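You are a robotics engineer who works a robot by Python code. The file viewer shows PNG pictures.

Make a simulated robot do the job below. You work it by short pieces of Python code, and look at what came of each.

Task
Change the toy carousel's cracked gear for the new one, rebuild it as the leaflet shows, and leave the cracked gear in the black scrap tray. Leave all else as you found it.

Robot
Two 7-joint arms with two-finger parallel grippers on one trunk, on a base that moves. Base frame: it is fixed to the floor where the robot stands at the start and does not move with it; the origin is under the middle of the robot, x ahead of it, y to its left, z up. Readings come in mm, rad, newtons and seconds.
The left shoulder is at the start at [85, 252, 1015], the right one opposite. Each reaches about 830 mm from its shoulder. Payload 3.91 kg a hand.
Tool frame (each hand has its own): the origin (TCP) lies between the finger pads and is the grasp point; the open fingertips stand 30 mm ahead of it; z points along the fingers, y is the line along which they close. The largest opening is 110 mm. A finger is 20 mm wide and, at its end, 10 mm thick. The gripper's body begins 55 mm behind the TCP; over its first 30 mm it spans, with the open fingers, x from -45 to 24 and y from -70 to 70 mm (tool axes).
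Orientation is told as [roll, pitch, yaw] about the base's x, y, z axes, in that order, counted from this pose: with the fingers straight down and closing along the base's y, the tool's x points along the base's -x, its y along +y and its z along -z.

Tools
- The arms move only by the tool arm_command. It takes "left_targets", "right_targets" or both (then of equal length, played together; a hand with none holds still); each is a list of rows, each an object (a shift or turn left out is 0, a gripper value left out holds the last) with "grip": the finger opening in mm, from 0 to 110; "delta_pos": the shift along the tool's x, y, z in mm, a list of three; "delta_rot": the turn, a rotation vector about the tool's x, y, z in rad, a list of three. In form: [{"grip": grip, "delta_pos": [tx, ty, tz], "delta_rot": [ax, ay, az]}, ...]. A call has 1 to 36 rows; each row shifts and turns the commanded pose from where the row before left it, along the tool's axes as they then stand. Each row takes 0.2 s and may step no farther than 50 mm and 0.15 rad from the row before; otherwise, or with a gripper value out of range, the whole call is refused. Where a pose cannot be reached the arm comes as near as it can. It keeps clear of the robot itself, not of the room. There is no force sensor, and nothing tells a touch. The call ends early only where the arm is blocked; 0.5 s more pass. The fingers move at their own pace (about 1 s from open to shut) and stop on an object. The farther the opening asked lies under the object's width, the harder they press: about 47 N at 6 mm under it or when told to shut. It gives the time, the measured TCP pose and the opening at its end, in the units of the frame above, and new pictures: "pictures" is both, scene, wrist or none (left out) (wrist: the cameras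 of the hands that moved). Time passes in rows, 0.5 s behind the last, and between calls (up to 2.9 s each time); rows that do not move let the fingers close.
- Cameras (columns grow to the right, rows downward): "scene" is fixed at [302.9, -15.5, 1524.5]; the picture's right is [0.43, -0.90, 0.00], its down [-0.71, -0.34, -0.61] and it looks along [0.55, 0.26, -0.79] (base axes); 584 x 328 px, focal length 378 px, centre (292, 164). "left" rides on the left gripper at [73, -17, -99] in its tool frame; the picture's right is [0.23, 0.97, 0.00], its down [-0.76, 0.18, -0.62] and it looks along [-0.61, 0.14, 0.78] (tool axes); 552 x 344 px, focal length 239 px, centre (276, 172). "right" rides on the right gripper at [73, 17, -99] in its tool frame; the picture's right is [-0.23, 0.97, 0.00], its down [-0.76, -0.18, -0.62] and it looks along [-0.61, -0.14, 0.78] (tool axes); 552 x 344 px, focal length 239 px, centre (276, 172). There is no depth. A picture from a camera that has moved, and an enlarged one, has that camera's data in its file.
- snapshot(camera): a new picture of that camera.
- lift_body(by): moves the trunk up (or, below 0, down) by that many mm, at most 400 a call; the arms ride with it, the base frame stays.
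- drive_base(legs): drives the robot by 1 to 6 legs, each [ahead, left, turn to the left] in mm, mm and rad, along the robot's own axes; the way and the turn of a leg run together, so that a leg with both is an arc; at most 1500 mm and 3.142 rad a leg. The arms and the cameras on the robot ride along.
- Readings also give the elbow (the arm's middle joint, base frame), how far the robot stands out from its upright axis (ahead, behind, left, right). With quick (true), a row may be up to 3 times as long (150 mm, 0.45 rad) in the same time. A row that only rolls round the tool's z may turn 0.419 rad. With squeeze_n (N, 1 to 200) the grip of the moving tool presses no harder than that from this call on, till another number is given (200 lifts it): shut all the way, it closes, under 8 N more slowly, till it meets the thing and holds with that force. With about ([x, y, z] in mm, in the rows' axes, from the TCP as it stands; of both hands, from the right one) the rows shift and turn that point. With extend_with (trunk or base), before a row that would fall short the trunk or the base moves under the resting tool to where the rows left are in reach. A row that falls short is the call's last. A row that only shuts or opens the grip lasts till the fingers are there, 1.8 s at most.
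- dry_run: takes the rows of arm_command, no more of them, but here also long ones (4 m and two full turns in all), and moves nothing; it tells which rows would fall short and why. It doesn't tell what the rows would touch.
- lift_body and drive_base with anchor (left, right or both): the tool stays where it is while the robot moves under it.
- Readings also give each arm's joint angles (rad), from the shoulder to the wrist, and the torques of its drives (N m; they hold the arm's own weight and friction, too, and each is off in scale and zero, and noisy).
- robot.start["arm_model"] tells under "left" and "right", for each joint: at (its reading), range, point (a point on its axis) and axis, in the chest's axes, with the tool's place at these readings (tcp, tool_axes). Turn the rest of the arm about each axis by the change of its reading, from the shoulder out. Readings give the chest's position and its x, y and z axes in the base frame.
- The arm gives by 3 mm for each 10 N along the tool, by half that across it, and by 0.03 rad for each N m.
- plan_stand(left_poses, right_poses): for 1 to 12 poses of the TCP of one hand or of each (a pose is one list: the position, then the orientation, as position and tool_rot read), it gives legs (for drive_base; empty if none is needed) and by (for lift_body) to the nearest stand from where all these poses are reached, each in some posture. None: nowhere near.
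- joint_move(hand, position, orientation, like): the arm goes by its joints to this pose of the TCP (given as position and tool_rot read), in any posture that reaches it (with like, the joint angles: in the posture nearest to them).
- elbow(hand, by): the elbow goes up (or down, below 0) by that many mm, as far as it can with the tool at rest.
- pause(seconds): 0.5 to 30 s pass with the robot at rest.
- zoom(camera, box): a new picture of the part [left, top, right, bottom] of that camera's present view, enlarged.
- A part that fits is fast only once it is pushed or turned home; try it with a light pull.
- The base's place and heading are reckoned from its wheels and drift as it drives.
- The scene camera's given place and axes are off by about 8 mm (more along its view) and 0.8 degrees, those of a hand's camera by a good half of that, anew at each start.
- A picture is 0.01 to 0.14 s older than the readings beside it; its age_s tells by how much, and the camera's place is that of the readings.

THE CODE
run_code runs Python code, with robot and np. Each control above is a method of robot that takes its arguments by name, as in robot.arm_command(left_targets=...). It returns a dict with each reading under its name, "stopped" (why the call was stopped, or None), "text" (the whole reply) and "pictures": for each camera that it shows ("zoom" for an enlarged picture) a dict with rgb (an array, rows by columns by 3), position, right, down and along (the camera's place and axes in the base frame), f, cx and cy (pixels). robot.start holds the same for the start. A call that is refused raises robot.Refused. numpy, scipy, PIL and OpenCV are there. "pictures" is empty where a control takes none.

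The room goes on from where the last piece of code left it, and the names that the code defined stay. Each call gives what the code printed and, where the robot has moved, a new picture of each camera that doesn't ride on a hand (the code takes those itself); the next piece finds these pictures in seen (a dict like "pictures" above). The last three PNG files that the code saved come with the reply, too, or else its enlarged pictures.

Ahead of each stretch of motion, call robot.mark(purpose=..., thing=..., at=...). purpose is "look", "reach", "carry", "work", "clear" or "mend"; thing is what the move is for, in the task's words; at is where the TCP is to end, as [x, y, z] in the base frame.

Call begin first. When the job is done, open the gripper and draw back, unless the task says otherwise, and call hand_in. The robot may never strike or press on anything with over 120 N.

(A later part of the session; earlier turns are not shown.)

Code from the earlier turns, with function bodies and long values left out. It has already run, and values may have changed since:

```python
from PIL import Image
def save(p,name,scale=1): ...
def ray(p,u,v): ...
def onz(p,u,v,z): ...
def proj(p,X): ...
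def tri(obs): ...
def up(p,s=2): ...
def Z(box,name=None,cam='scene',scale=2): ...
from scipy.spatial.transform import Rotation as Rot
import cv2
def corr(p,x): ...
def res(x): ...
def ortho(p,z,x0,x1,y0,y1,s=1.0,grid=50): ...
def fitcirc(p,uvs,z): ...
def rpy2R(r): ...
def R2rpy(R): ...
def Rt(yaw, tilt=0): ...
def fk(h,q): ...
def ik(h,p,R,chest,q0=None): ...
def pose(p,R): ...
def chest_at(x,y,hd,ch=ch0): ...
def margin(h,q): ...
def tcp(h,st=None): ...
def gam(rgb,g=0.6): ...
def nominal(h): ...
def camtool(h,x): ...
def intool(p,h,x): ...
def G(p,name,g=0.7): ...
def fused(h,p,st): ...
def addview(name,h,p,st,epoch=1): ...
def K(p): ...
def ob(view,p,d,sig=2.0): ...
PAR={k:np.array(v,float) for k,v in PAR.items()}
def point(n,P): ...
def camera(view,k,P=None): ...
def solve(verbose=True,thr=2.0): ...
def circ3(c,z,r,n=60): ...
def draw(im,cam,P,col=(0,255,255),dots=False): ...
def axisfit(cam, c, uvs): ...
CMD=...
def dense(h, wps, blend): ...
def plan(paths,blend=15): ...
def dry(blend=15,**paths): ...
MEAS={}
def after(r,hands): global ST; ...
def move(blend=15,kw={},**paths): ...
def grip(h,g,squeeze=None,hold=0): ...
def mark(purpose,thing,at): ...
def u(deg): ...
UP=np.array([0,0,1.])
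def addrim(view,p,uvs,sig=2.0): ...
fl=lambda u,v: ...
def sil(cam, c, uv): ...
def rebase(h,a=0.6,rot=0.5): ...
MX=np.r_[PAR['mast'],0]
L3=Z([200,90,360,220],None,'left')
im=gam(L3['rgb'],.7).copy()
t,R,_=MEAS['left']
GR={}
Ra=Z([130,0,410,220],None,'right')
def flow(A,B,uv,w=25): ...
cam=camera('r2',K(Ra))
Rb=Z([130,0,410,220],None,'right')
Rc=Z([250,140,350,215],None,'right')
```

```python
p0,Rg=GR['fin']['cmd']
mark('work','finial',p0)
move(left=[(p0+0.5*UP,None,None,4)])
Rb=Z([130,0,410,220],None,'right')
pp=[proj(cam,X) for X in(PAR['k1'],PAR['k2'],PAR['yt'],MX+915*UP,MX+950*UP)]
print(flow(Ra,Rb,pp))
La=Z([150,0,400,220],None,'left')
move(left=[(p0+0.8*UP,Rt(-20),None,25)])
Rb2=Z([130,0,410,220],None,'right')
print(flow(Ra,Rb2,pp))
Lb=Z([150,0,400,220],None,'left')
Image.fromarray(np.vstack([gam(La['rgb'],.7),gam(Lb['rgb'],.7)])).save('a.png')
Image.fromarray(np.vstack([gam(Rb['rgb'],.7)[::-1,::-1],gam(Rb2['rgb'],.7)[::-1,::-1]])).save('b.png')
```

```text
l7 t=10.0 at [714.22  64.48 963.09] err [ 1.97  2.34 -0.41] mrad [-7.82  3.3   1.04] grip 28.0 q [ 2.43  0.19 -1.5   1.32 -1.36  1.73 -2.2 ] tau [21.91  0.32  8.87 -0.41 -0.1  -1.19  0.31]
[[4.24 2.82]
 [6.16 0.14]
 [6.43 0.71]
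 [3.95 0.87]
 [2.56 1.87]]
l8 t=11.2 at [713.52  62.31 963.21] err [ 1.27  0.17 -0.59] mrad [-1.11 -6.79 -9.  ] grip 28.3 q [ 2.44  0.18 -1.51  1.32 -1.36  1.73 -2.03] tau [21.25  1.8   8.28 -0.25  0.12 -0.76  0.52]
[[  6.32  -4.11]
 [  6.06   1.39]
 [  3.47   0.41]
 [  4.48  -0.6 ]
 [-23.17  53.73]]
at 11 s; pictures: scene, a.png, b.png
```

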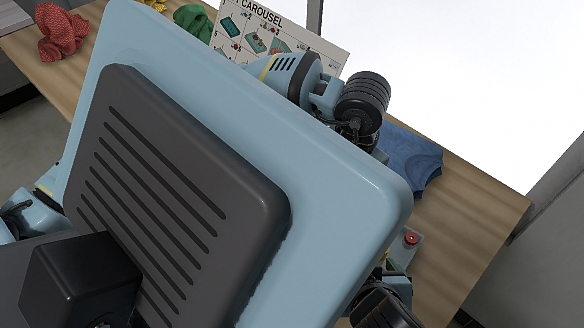

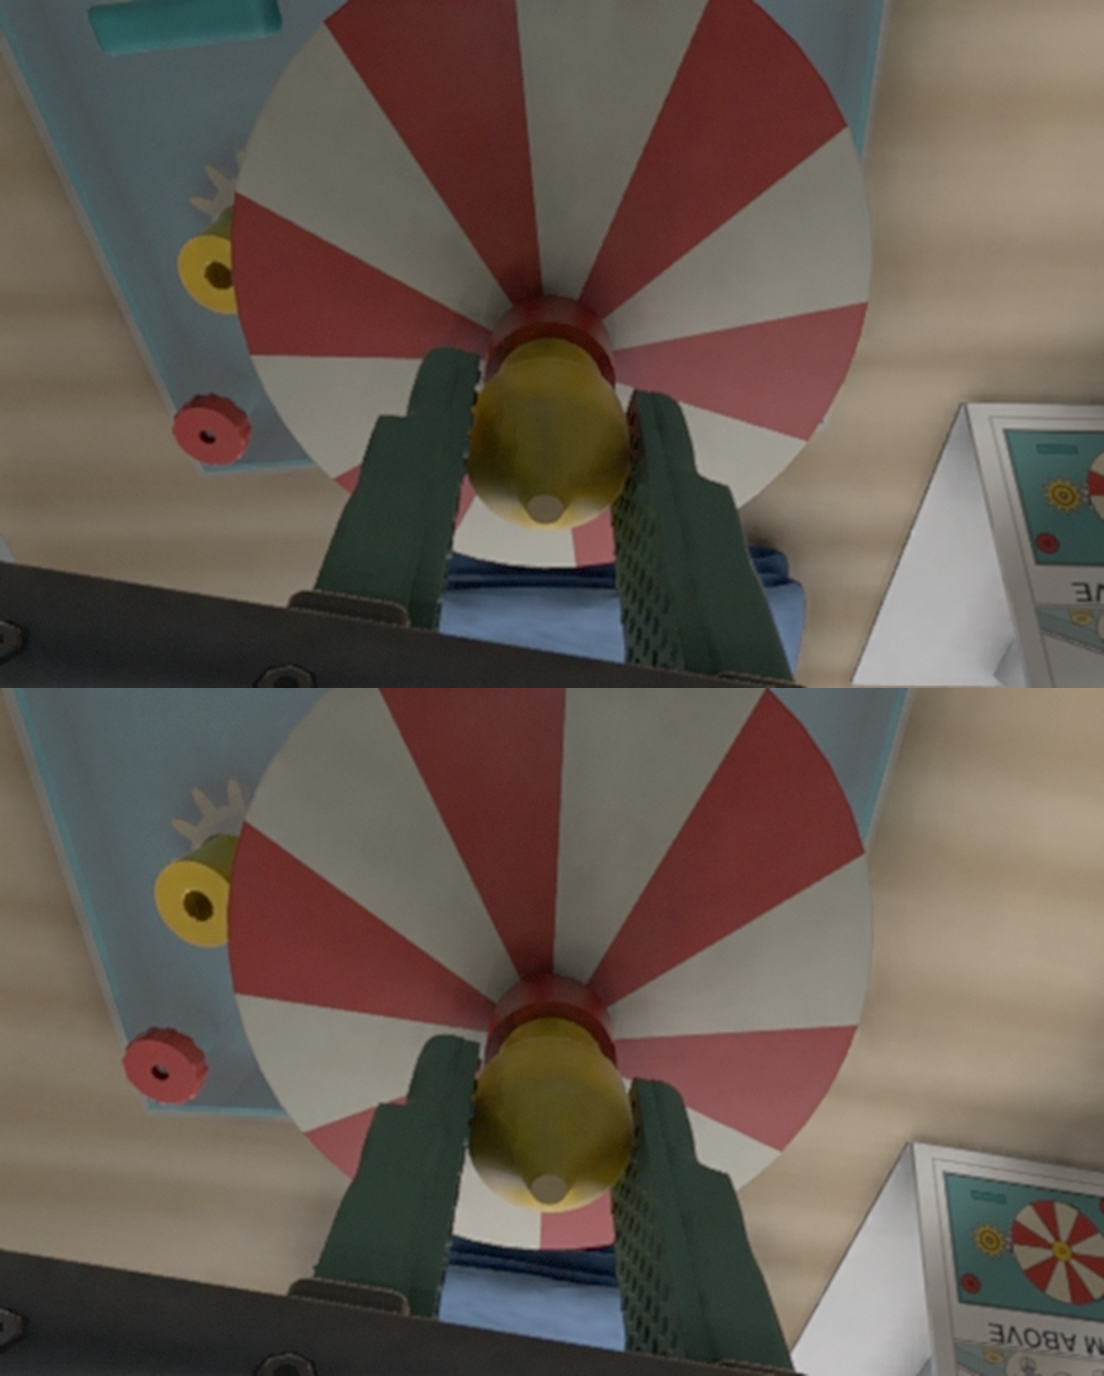

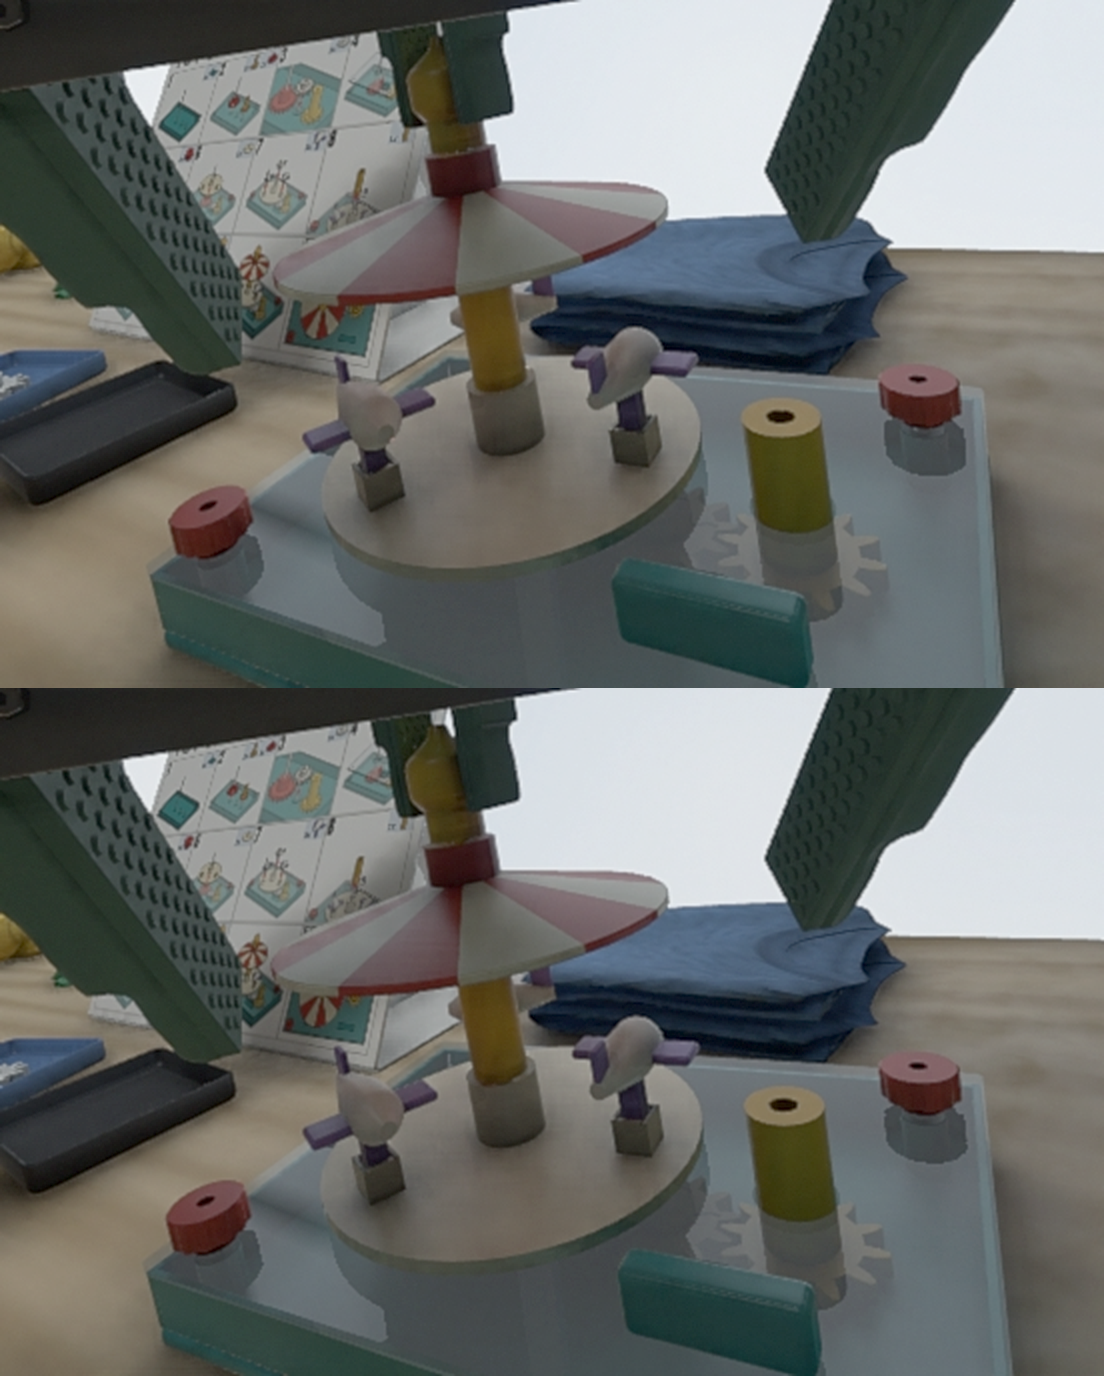

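```python
Ln=Z([200,90,360,220],None,'left')
def enh(rgb,box,s=2,g=0.6):
    x0,y0,x1,y1=box; c=rgb[y0:y1,x0:x1].astype(float); c=(c-c.min())/(np.percentile(c,99)-c.min()); c=(255*np.clip(c,0,1)**g).astype(np.uint8)
    return cv2.resize(c,None,fx=s,fy=s,interpolation=cv2.INTER_CUBIC)
Image.fromarray(np.hstack([enh(GR['fin']['z']['rgb'],(350,20,700,440)),enh(Ln['rgb'],(350,20,700,440))])).save('a.png')
Rn=Z([250,140,350,215],None,'right')
Image.fromarray(np.hstack([enh(Rc['rgb'][::-1,::-1],(380,30,730,540)),enh(Rn['rgb'][::-1,::-1],(380,30,730,540))])).save('b.png')
lf=Z([420,110,552,300],None,'left'); Image.fromarray(gam(lf['rgb'],.8)[::-1,::-1]).save('c.png')
```

```text
at 11 s; pictures: a.png, b.png, c.png
```

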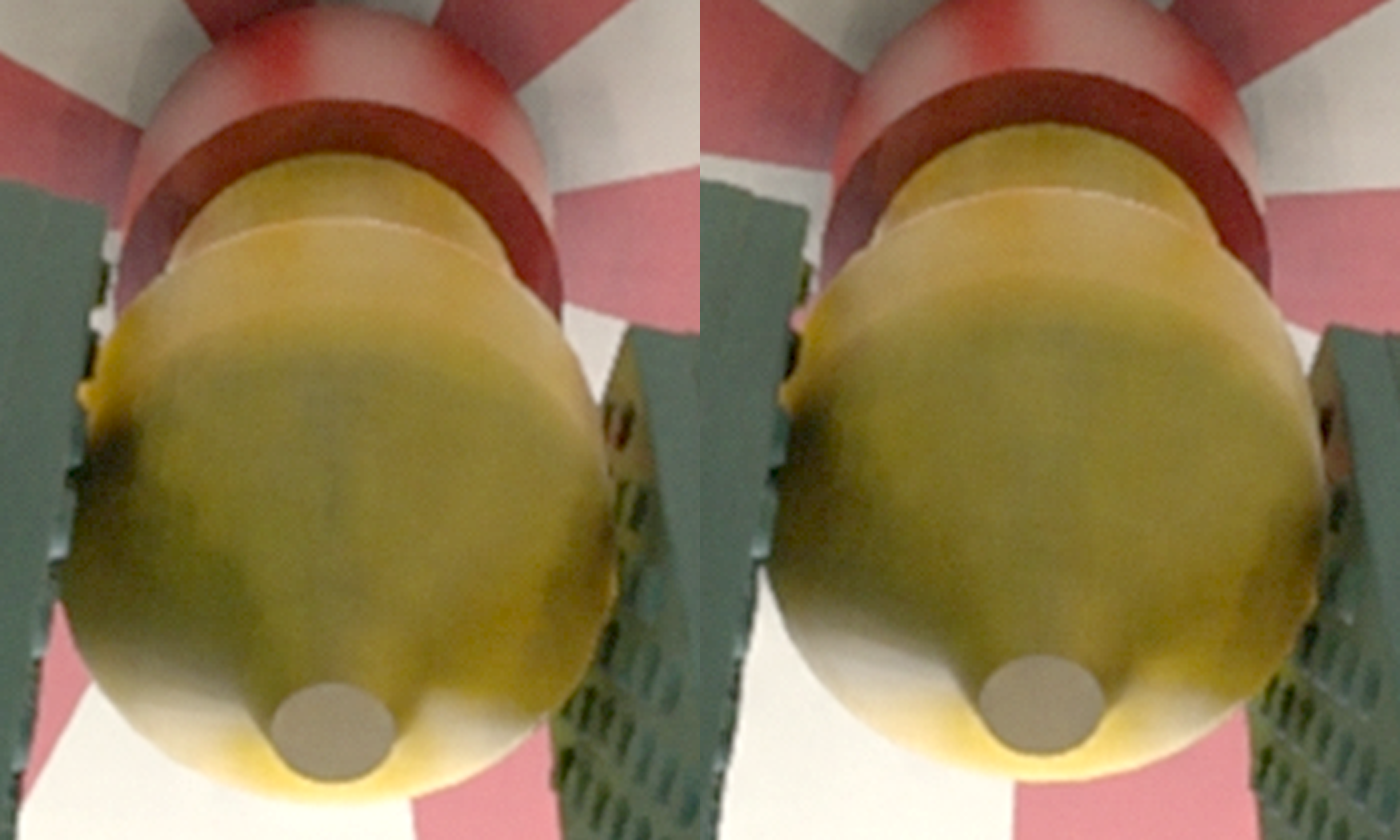

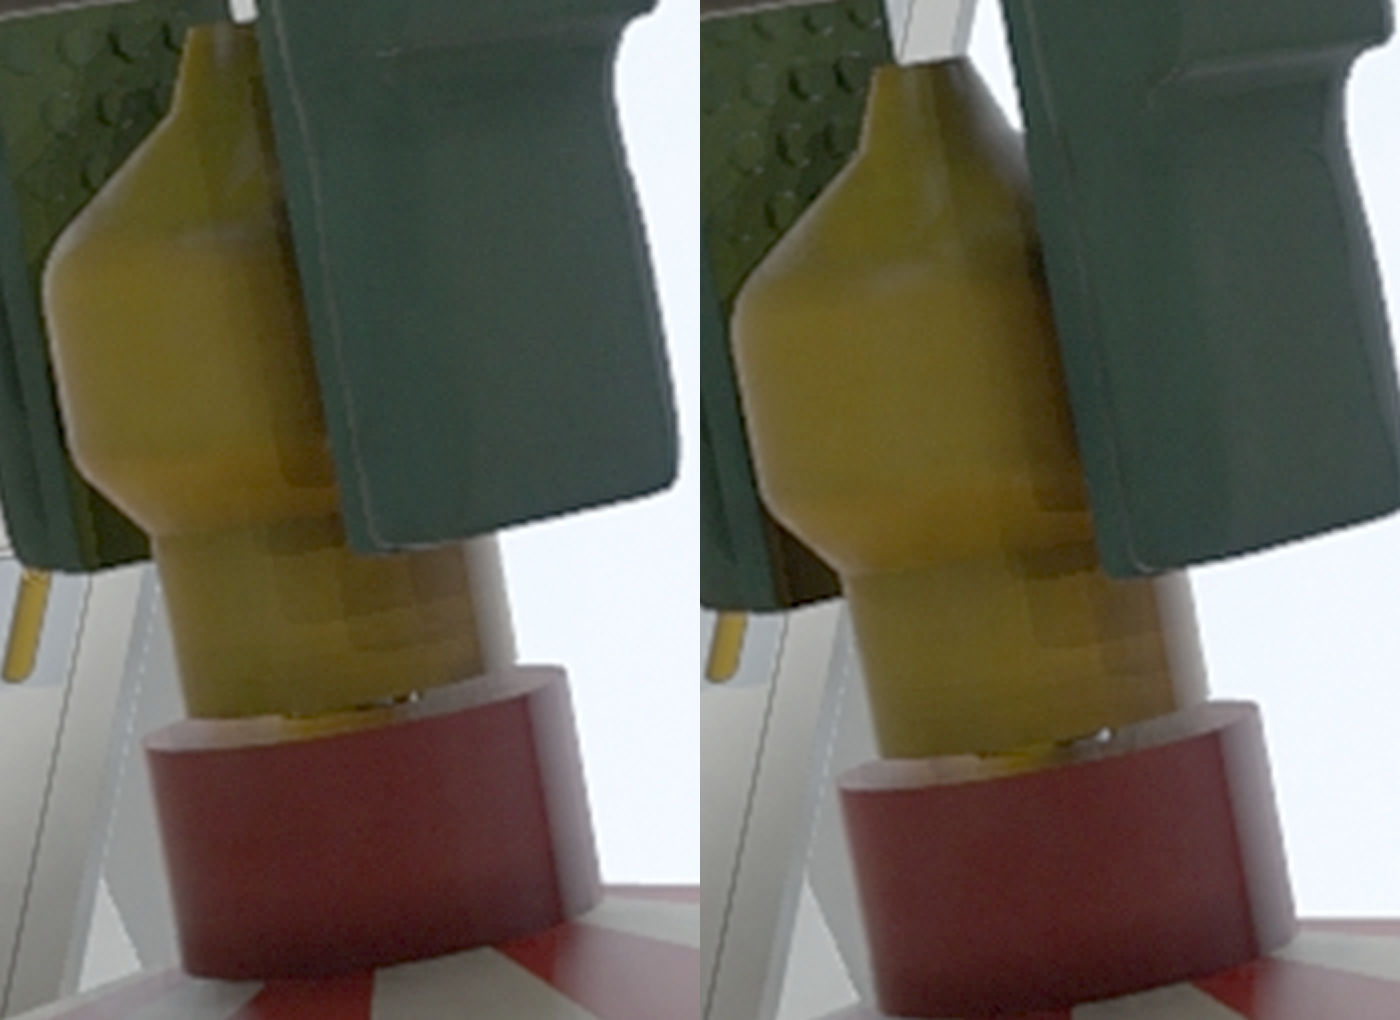

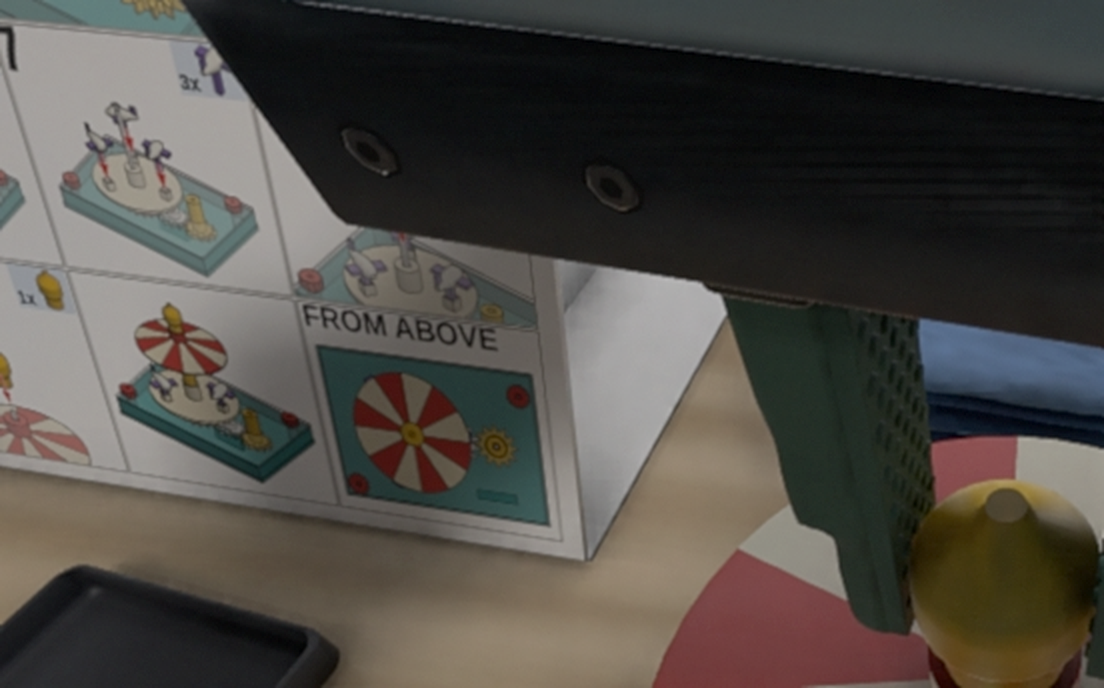

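```python
ax=MEAS['left'][0]+MEAS['left'][1]@[2.8,0,0]
def about(p,c,deg): 
    v=np.array(p)-c; v[2]=0; return np.array(p)-v+Rot.from_euler('z',deg,degrees=True).apply(v)
p1=about(CMD['left'][0]-0.8*UP,CMD['left'][0]+CMD['left'][1]@[2.8,0,0],15)
move(left=[(p1,Rt(-5),0,20)],kw=dict(squeeze_n=200))
Rb3=Z([130,0,410,220],None,'right')
print(flow(Ra,Rb3,pp))
Lc=Z([150,0,400,220],None,'left')
Image.fromarray(np.vstack([gam(Lb['rgb'],.7),gam(Lc['rgb'],.7)])).save('a.png')
Rn2=Z([250,140,350,215],None,'right')
Image.fromarray(np.hstack([enh(Rn['rgb'][::-1,::-1],(380,30,730,540)),enh(Rn2['rgb'][::-1,::-1],(380,30,730,540))])).save('b.png')
```

```text
l9 t=12.6 at [713.58  62.69 963.46] err [ 1.18 -0.17  0.46] mrad [-1.7  -7.01 -9.34] grip 27.9 q [ 2.44  0.18 -1.52  1.32 -1.35  1.72 -1.77] tau [20.07  1.51  7.1   0.03  0.19 -0.7   0.4 ]
[[  5.63  -4.11]
 [  5.85   1.33]
 [  2.99   0.51]
 [  4.38  -0.84]
 [-34.2   56.27]]
at 13 s; pictures: scene, a.png, b.png
```

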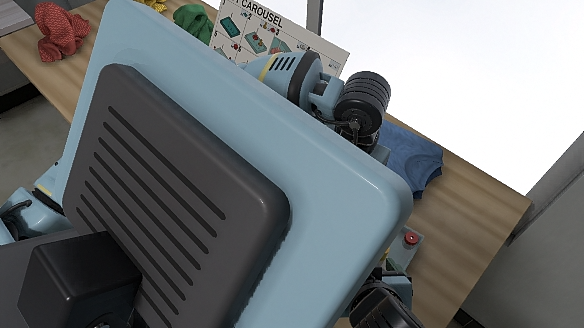

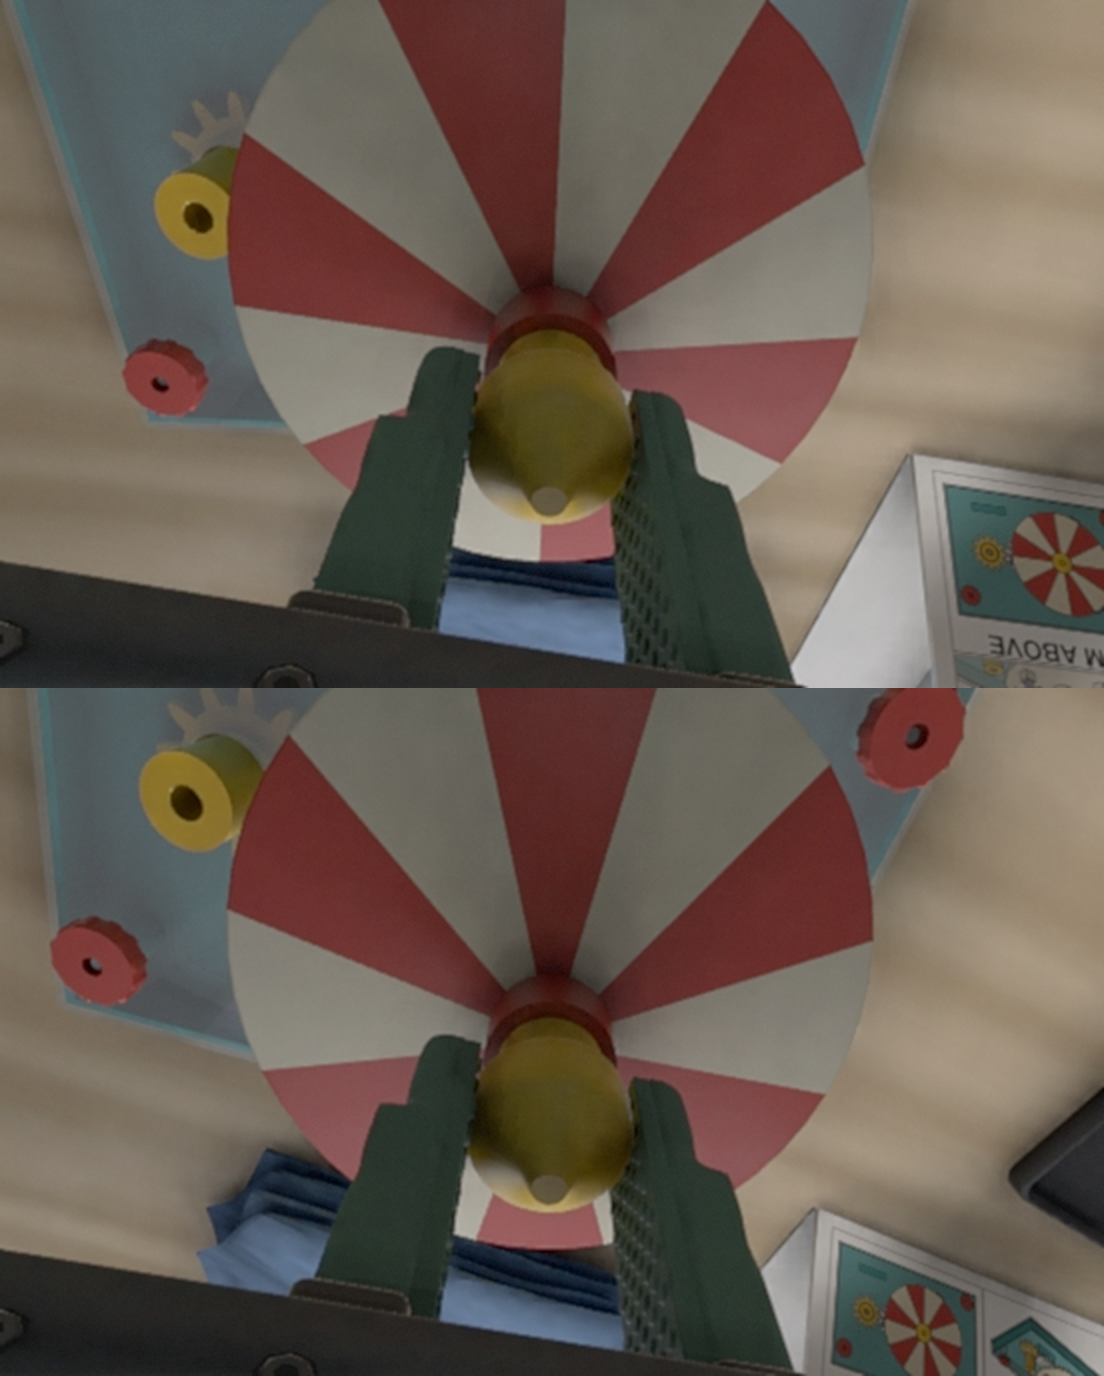

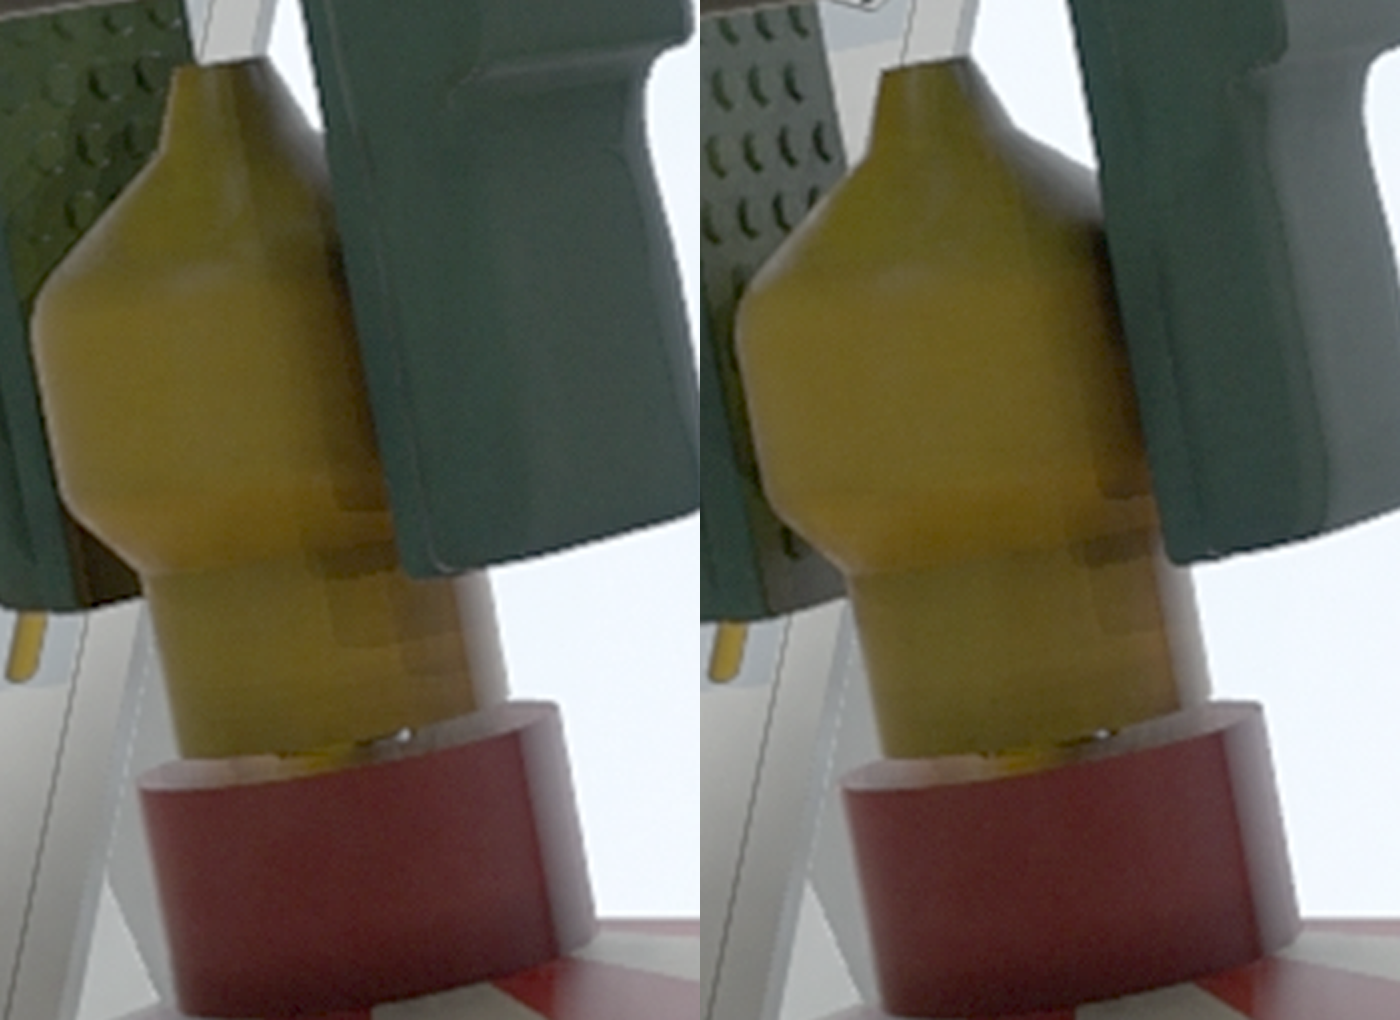

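```python
f2=lambda u,v:(1104-(380+u/2),688-(30+v/2))
ptsF=[f2(190,70),f2(40,300),f2(70,500),f2(150,570),f2(165,150)]; ptsH=[f2(145,790),f2(555,705),f2(590,945)]
print(flow(Rn,Rn2,ptsF,12),flow(Rn,Rn2,ptsH,12))
def turn(h,c,deg,dz,yaw0,step=15,speed=45):
    n=int(np.ceil(abs(deg)/step)); p=CMD[h][0].copy()
    return [(about(p,c,deg*k/n)+dz*k/n*UP,Rt(yaw0+deg*k/n),None,speed) for k in range(1,n+1)]
cax=CMD['left'][0]+CMD['left'][1]@[2.8,0,0]
w=turn('left',cax,90,1.0,-5); dry(left=w,blend=0)
move(left=w,blend=0)
Rn3=Z([250,140,350,215],None,'right')
print(flow(Rn2,Rn3,ptsF,12),flow(Rn2,Rn3,ptsH,12))
Image.fromarray(np.hstack([enh(Rn2['rgb'][::-1,::-1],(380,30,730,540)),enh(Rn3['rgb'][::-1,::-1],(380,30,730,540))])).save('b.png')
G(Z([150,0,400,220],None,'left'),'a.png')
```

```text
[[  25.76  -49.63]
 [  30.12 -154.19]
 [  -3.25   -0.89]
 [  -0.14    0.24]
 [  33.98  -41.24]] [[-1.49  0.3 ]
 [-1.87 -0.  ]
 [-2.18  0.12]]
14 rows: every row is in reach
l10 t=15.6 at [712.1   66.28 963.9 ] err [ 2.24  0.39 -0.1 ] mrad [ 5.37 -1.59  2.47] grip 27.7 q [ 2.5   0.19 -1.63  1.33 -1.26  1.65 -0.2 ] tau [19.37  0.72  6.88 -0.59  0.52 -0.32  0.25]
[[ -34.32   65.88]
 [ -30.61   94.52]
 [ -84.29   -6.09]
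 [  24.46   40.42]
 [-146.74  131.02]] [[-0.4  -2.56]
 [ 0.08 -2.01]
 [-0.1  -2.04]]
at 16 s; pictures: scene, b.png, a.png
```

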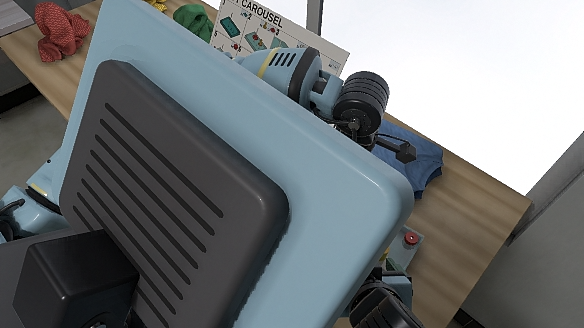

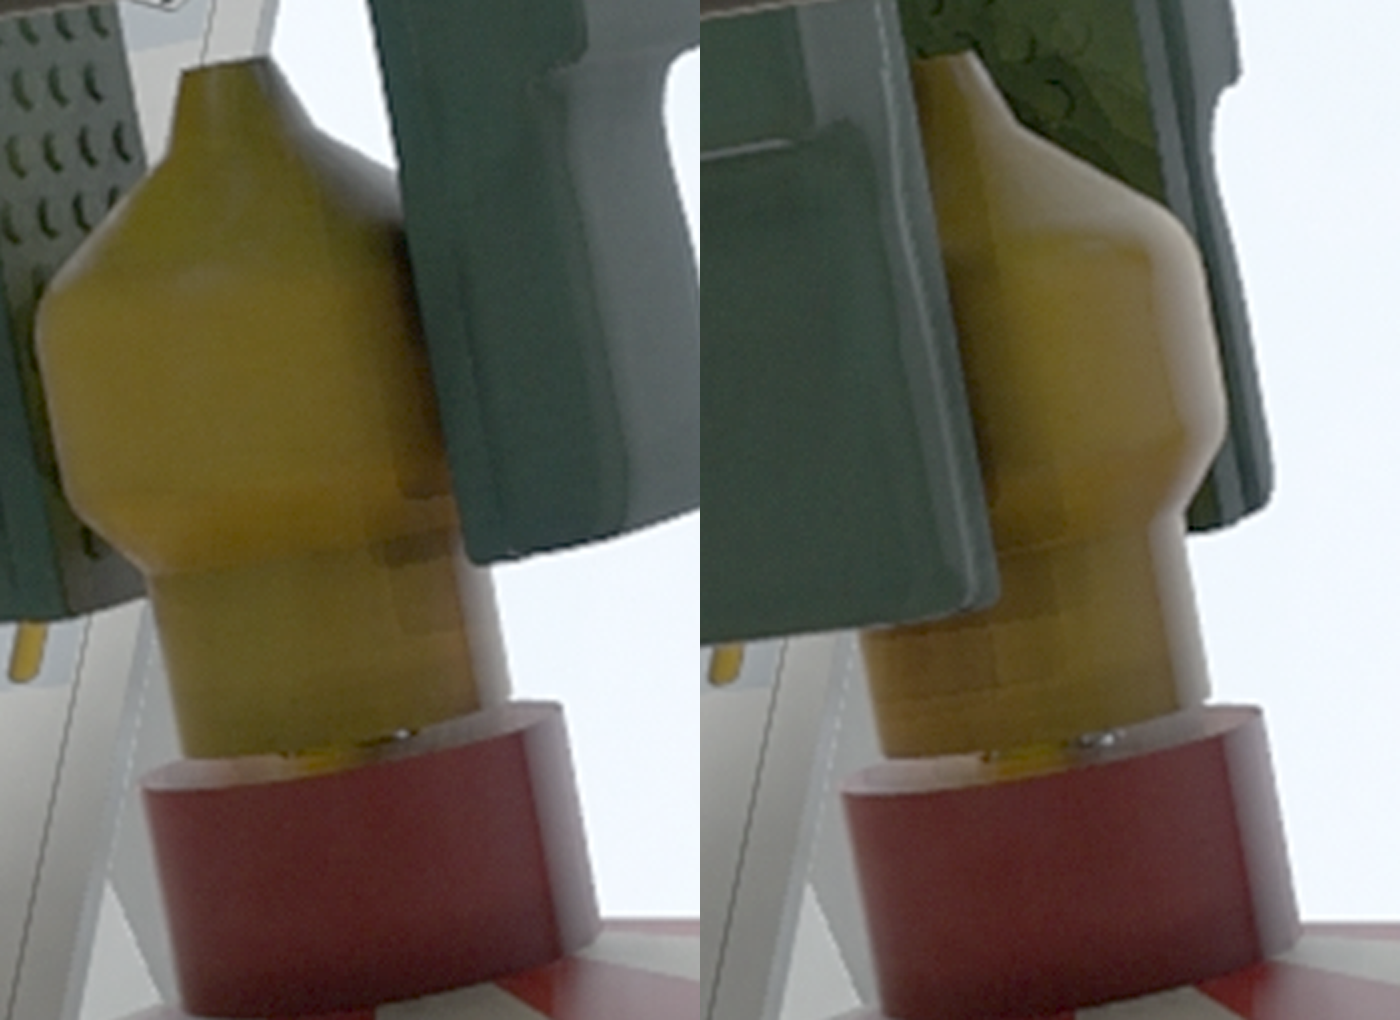

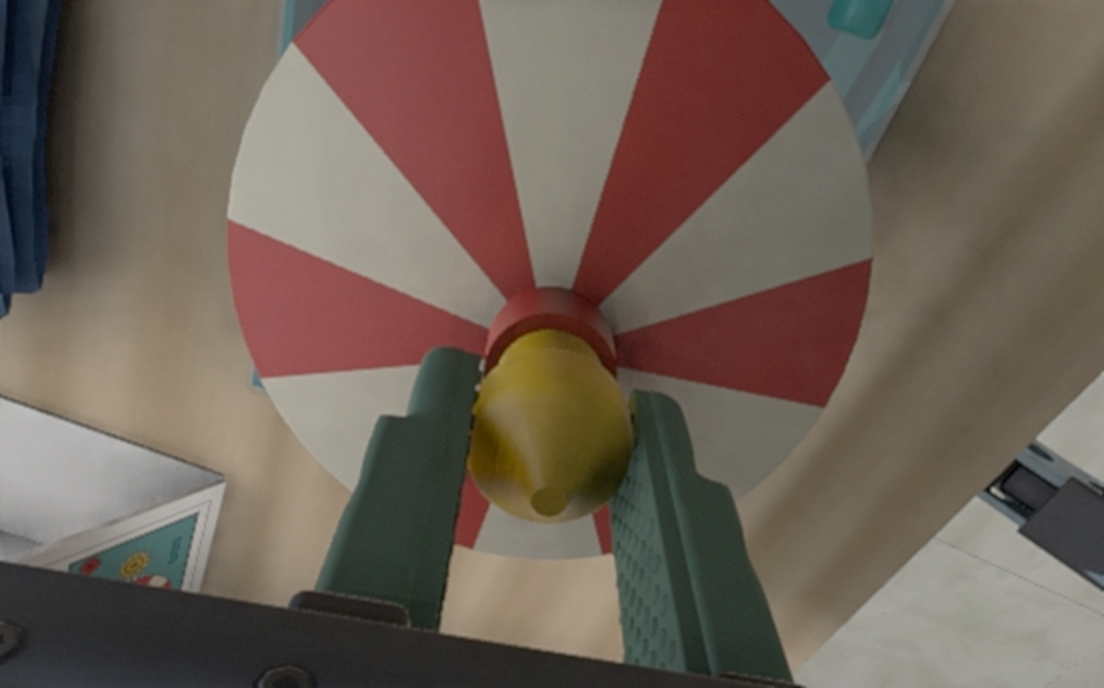

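```python
def roll_rows(deg,dz=0,step=0.30,g=None):
    # deg: anticlockwise seen from above; dz up, given in the first and last (short) rows
    a=np.radians(abs(deg)); sg=-np.sign(deg); e=min(0.14,a/2); mid=a-2*e; n=int(np.ceil(mid/step-1e-9))
    rows=[dict(delta_rot=[0,0,float(sg*e)],delta_pos=[0,0,float(-dz/2)])]+[dict(delta_rot=[0,0,float(sg*mid/n)]) for _ in range(n)]+[dict(delta_rot=[0,0,float(sg*e)],delta_pos=[0,0,float(-dz/2)])]
    if g is not None: rows[0]['grip']=float(g)
    return rows
def run_rows(h,rows,ab=None,**kw):
    if ab is not None: kw['about']=[float(x) for x in ab]
    r=robot.arm_command(**{h+'_targets':rows},**kw)
    p,R,g=CMD[h]; a=np.zeros(3) if ab is None else np.array(ab,float); c=p+R@a
    for w in rows:
        c=c+R@np.array(w.get('delta_pos',[0,0,0.])); R=R@Rot.from_rotvec(w.get('delta_rot',[0,0,0.])).as_matrix(); g=w.get('grip',g)
    CMD[h]=[c-R@a,R,g]
    if r['stopped'] or 'short' in r['text']: print(r['text'])
    after(r,[h]); return r
def yaw(h): return np.degrees(R2rpy(CMD[h][1])[2])
rows=roll_rows(170,2.0)
print(robot.dry_run(left_targets=rows,about=[2.6,0.2,0])['text'])
run_rows('left',rows,[2.6,0.2,0])
Rn4=Z([250,140,350,215],None,'right')
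Image.fromarray(np.hstack([enh(Rn3['rgb'][::-1,::-1],(380,30,730,540)),enh(Rn4['rgb'][::-1,::-1],(380,30,730,540))])).save('b.png')
```

```text
every row is in reach
l11 t=18.1 at [711.61  60.43 964.08] err [ 3.04 -0.43 -1.92] mrad [ 3.38 -1.51  1.13] grip 27.9 q [ 2.71  0.13 -1.95  1.32 -0.98  1.45  2.67] tau [20.8   2.17  7.33 -2.84  0.62 -0.24  0.25]
at 18 s; pictures: scene, b.png
```

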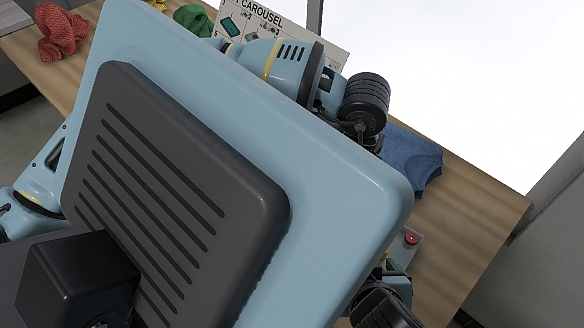

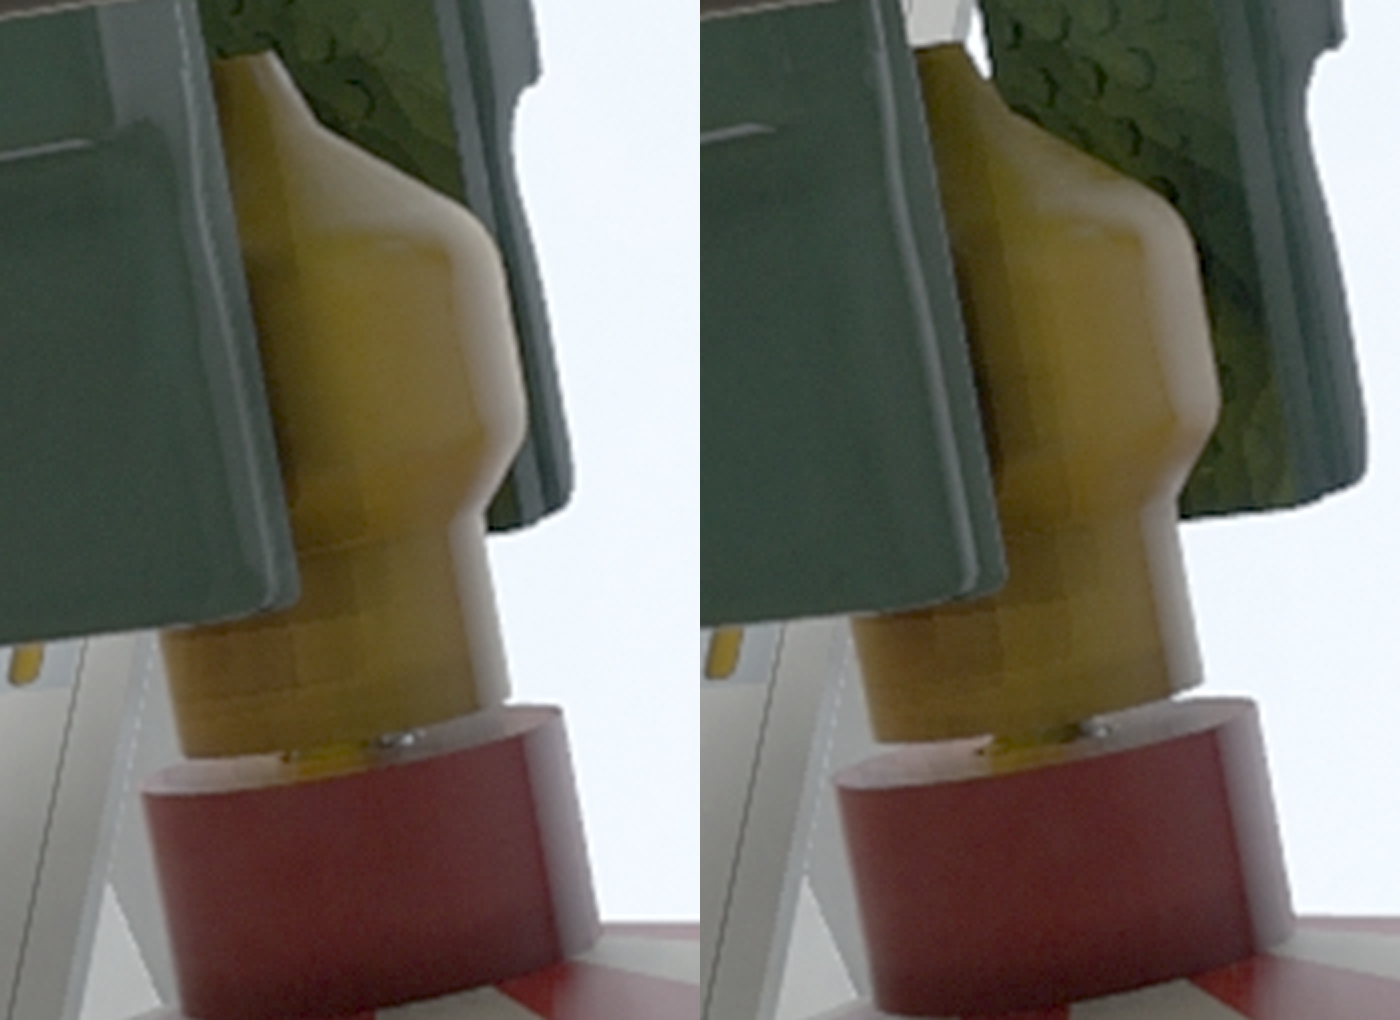

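```python
def delta_row(h,p):
    return [float(x) for x in CMD[h][1].T@(np.array(p)-CMD[h][0])]
AX=np.array([711.7,63.2,0])
rows=[dict(grip=40.),dict(delta_pos=delta_row('left',AX+[-1.3,0,964.2]))]+roll_rows(-315,0,step=0.41)
run_rows('left',rows)
L12=Z([200,90,360,220],None,'left'); im=gam(L12['rgb'],.7).copy(); cam=camera(MEAS['left'][2],K(L12))
for z,r_ in[(966.3,2.8),(954,14.3),(942,14.3)]: draw(im,cam,circ3(AX,z,r_))
Image.fromarray(im).save('a.png'); print(yaw('left'))
```

```text
l12 t=22.1 at [711.23  63.06 964.34] err [ 0.83 -0.14  0.14] mrad [-3.71 -2.82 -2.82] grip 39.9 q [ 2.4   0.19 -1.46  1.33 -1.4   1.76 -2.71] tau [19.1   2.13  6.88  0.1  -0.16 -0.22  0.23]
-59.99999999999999
at 22 s; pictures: scene, a.png
```

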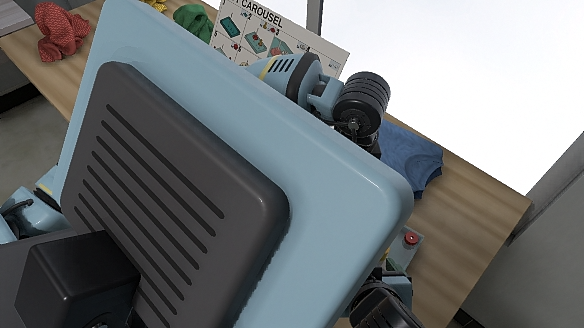

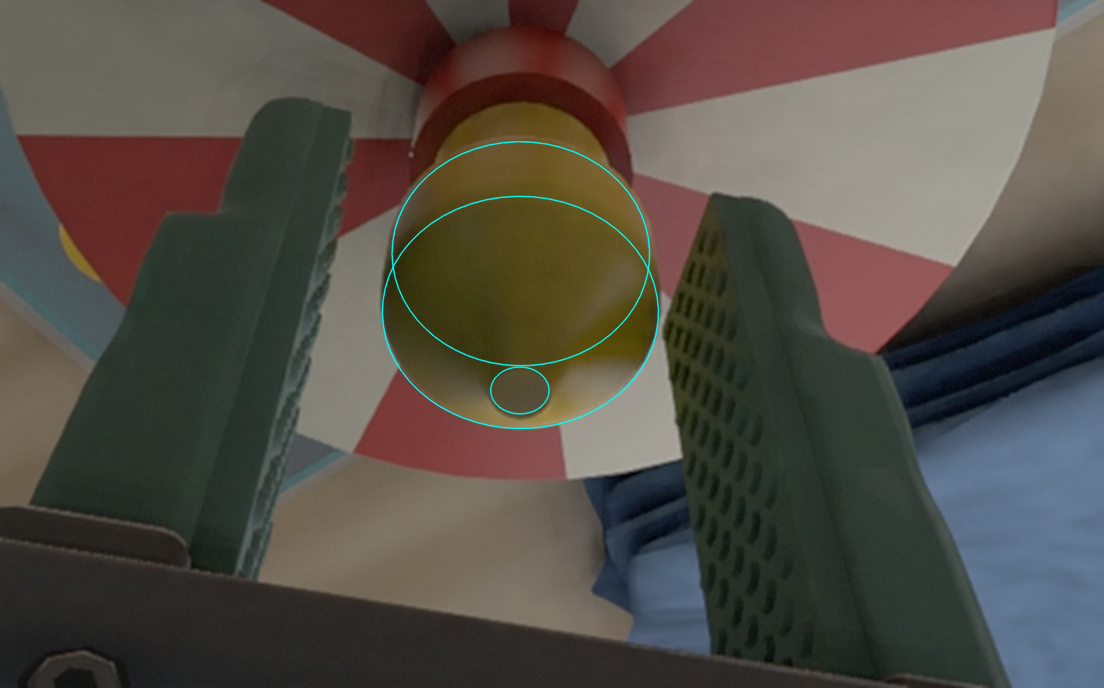

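```python
CMD['left'][0]=CMD['left'][0]+[1.0,0,0.1]
rows=[dict(grip=0.),dict(delta_pos=delta_row('left',AX+[0,0,965.3]))]+roll_rows(315,2.2,step=0.36)
run_rows('left',rows,squeeze_n=40)
Rn5=Z([250,140,350,215],None,'right')
Image.fromarray(np.hstack([enh(Rn4['rgb'][::-1,::-1],(380,30,730,540)),enh(Rn5['rgb'][::-1,::-1],(380,30,730,540))])).save('b.png')
```

```text
l13 t=26.8 at [711.7   63.45 964.95] err [-0.    0.25 -2.55] mrad [ 2.41 -1.29  2.95] grip 27.7 q [ 2.71  0.14 -1.95  1.32 -0.99  1.45  2.67] tau [20.98  4.33  7.49 -4.06 -0.28 -0.25  0.13]
at 27 s; pictures: scene, b.png
```

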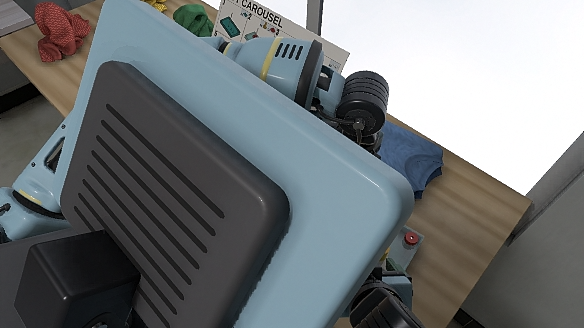

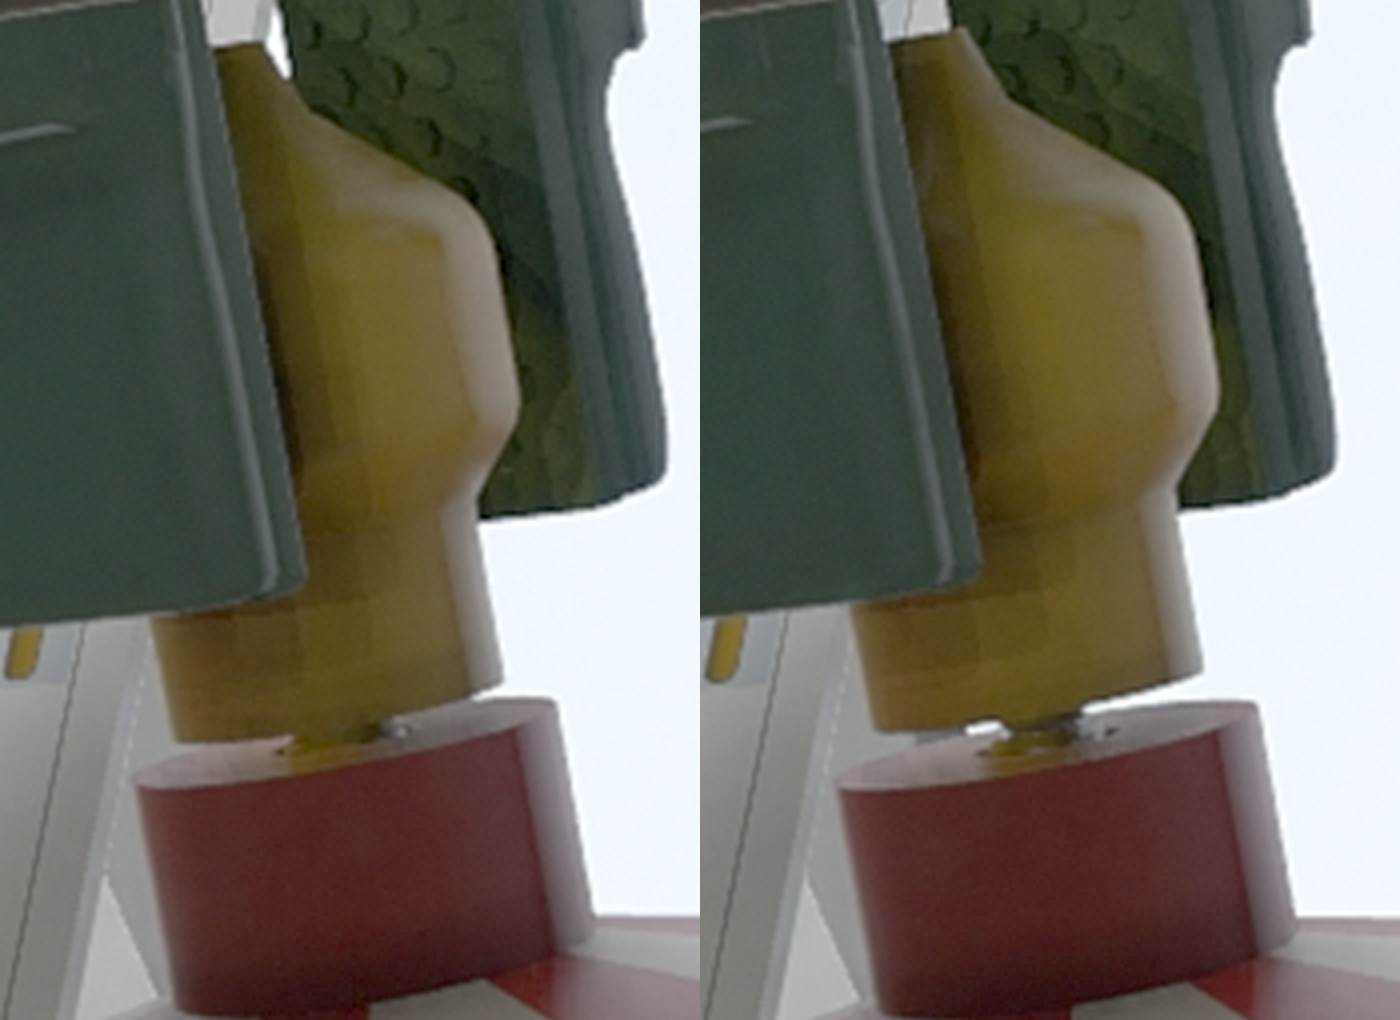

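```python
TOT={'fin':600.}
def unscrew_stroke(h,name,ax,z0,gopen,deg=315,sq=40,pitch=1.0):
    z=z0+TOT[name]/360*pitch
    rows=[dict(grip=float(gopen))]+roll_rows(-deg,z-CMD[h][0][2],step=0.41)+[dict(grip=0.)]+roll_rows(deg,2.6+deg/360*pitch,step=0.38)
    r=run_rows(h,rows,squeeze_n=sq); TOT[name]+=deg
    return MEAS[h][0][2]-CMD[h][0][2]
for i in range(2):
    e=unscrew_stroke('left','fin',AX,963.3,39); print('turned',TOT['fin'],'z err',e)
    if e>-1.2: break
Rn6=Z([250,140,350,215],None,'right')
Image.fromarray(np.hstack([enh(Rn5['rgb'][::-1,::-1],(380,0,730,540)),enh(Rn6['rgb'][::-1,::-1],(380,0,730,540))])).save('b.png')
```

```text
l14 t=34.9 at [711.1   62.84 965.3 ] err [-0.6  -0.36 -3.14] mrad [1.41 1.18 1.03] grip 28.2 q [ 2.72  0.14 -1.95  1.32 -0.98  1.45  2.66] tau [22.42  4.59  7.33 -4.35 -0.24 -0.38  0.25]
turned 915.0 z err -3.1398127177124024
l15 t=42.9 at [711.07  63.62 965.54] err [-0.63  0.42 -3.77] mrad [-1.45 -0.06 -5.19] grip 27.8 q [ 2.71  0.14 -1.94  1.32 -0.99  1.45  2.66] tau [22.46  4.04  7.63 -4.52 -0.18 -0.2   0.23]
turned 1230.0 z err -3.774191467986384
at 43 s; pictures: scene, b.png
```

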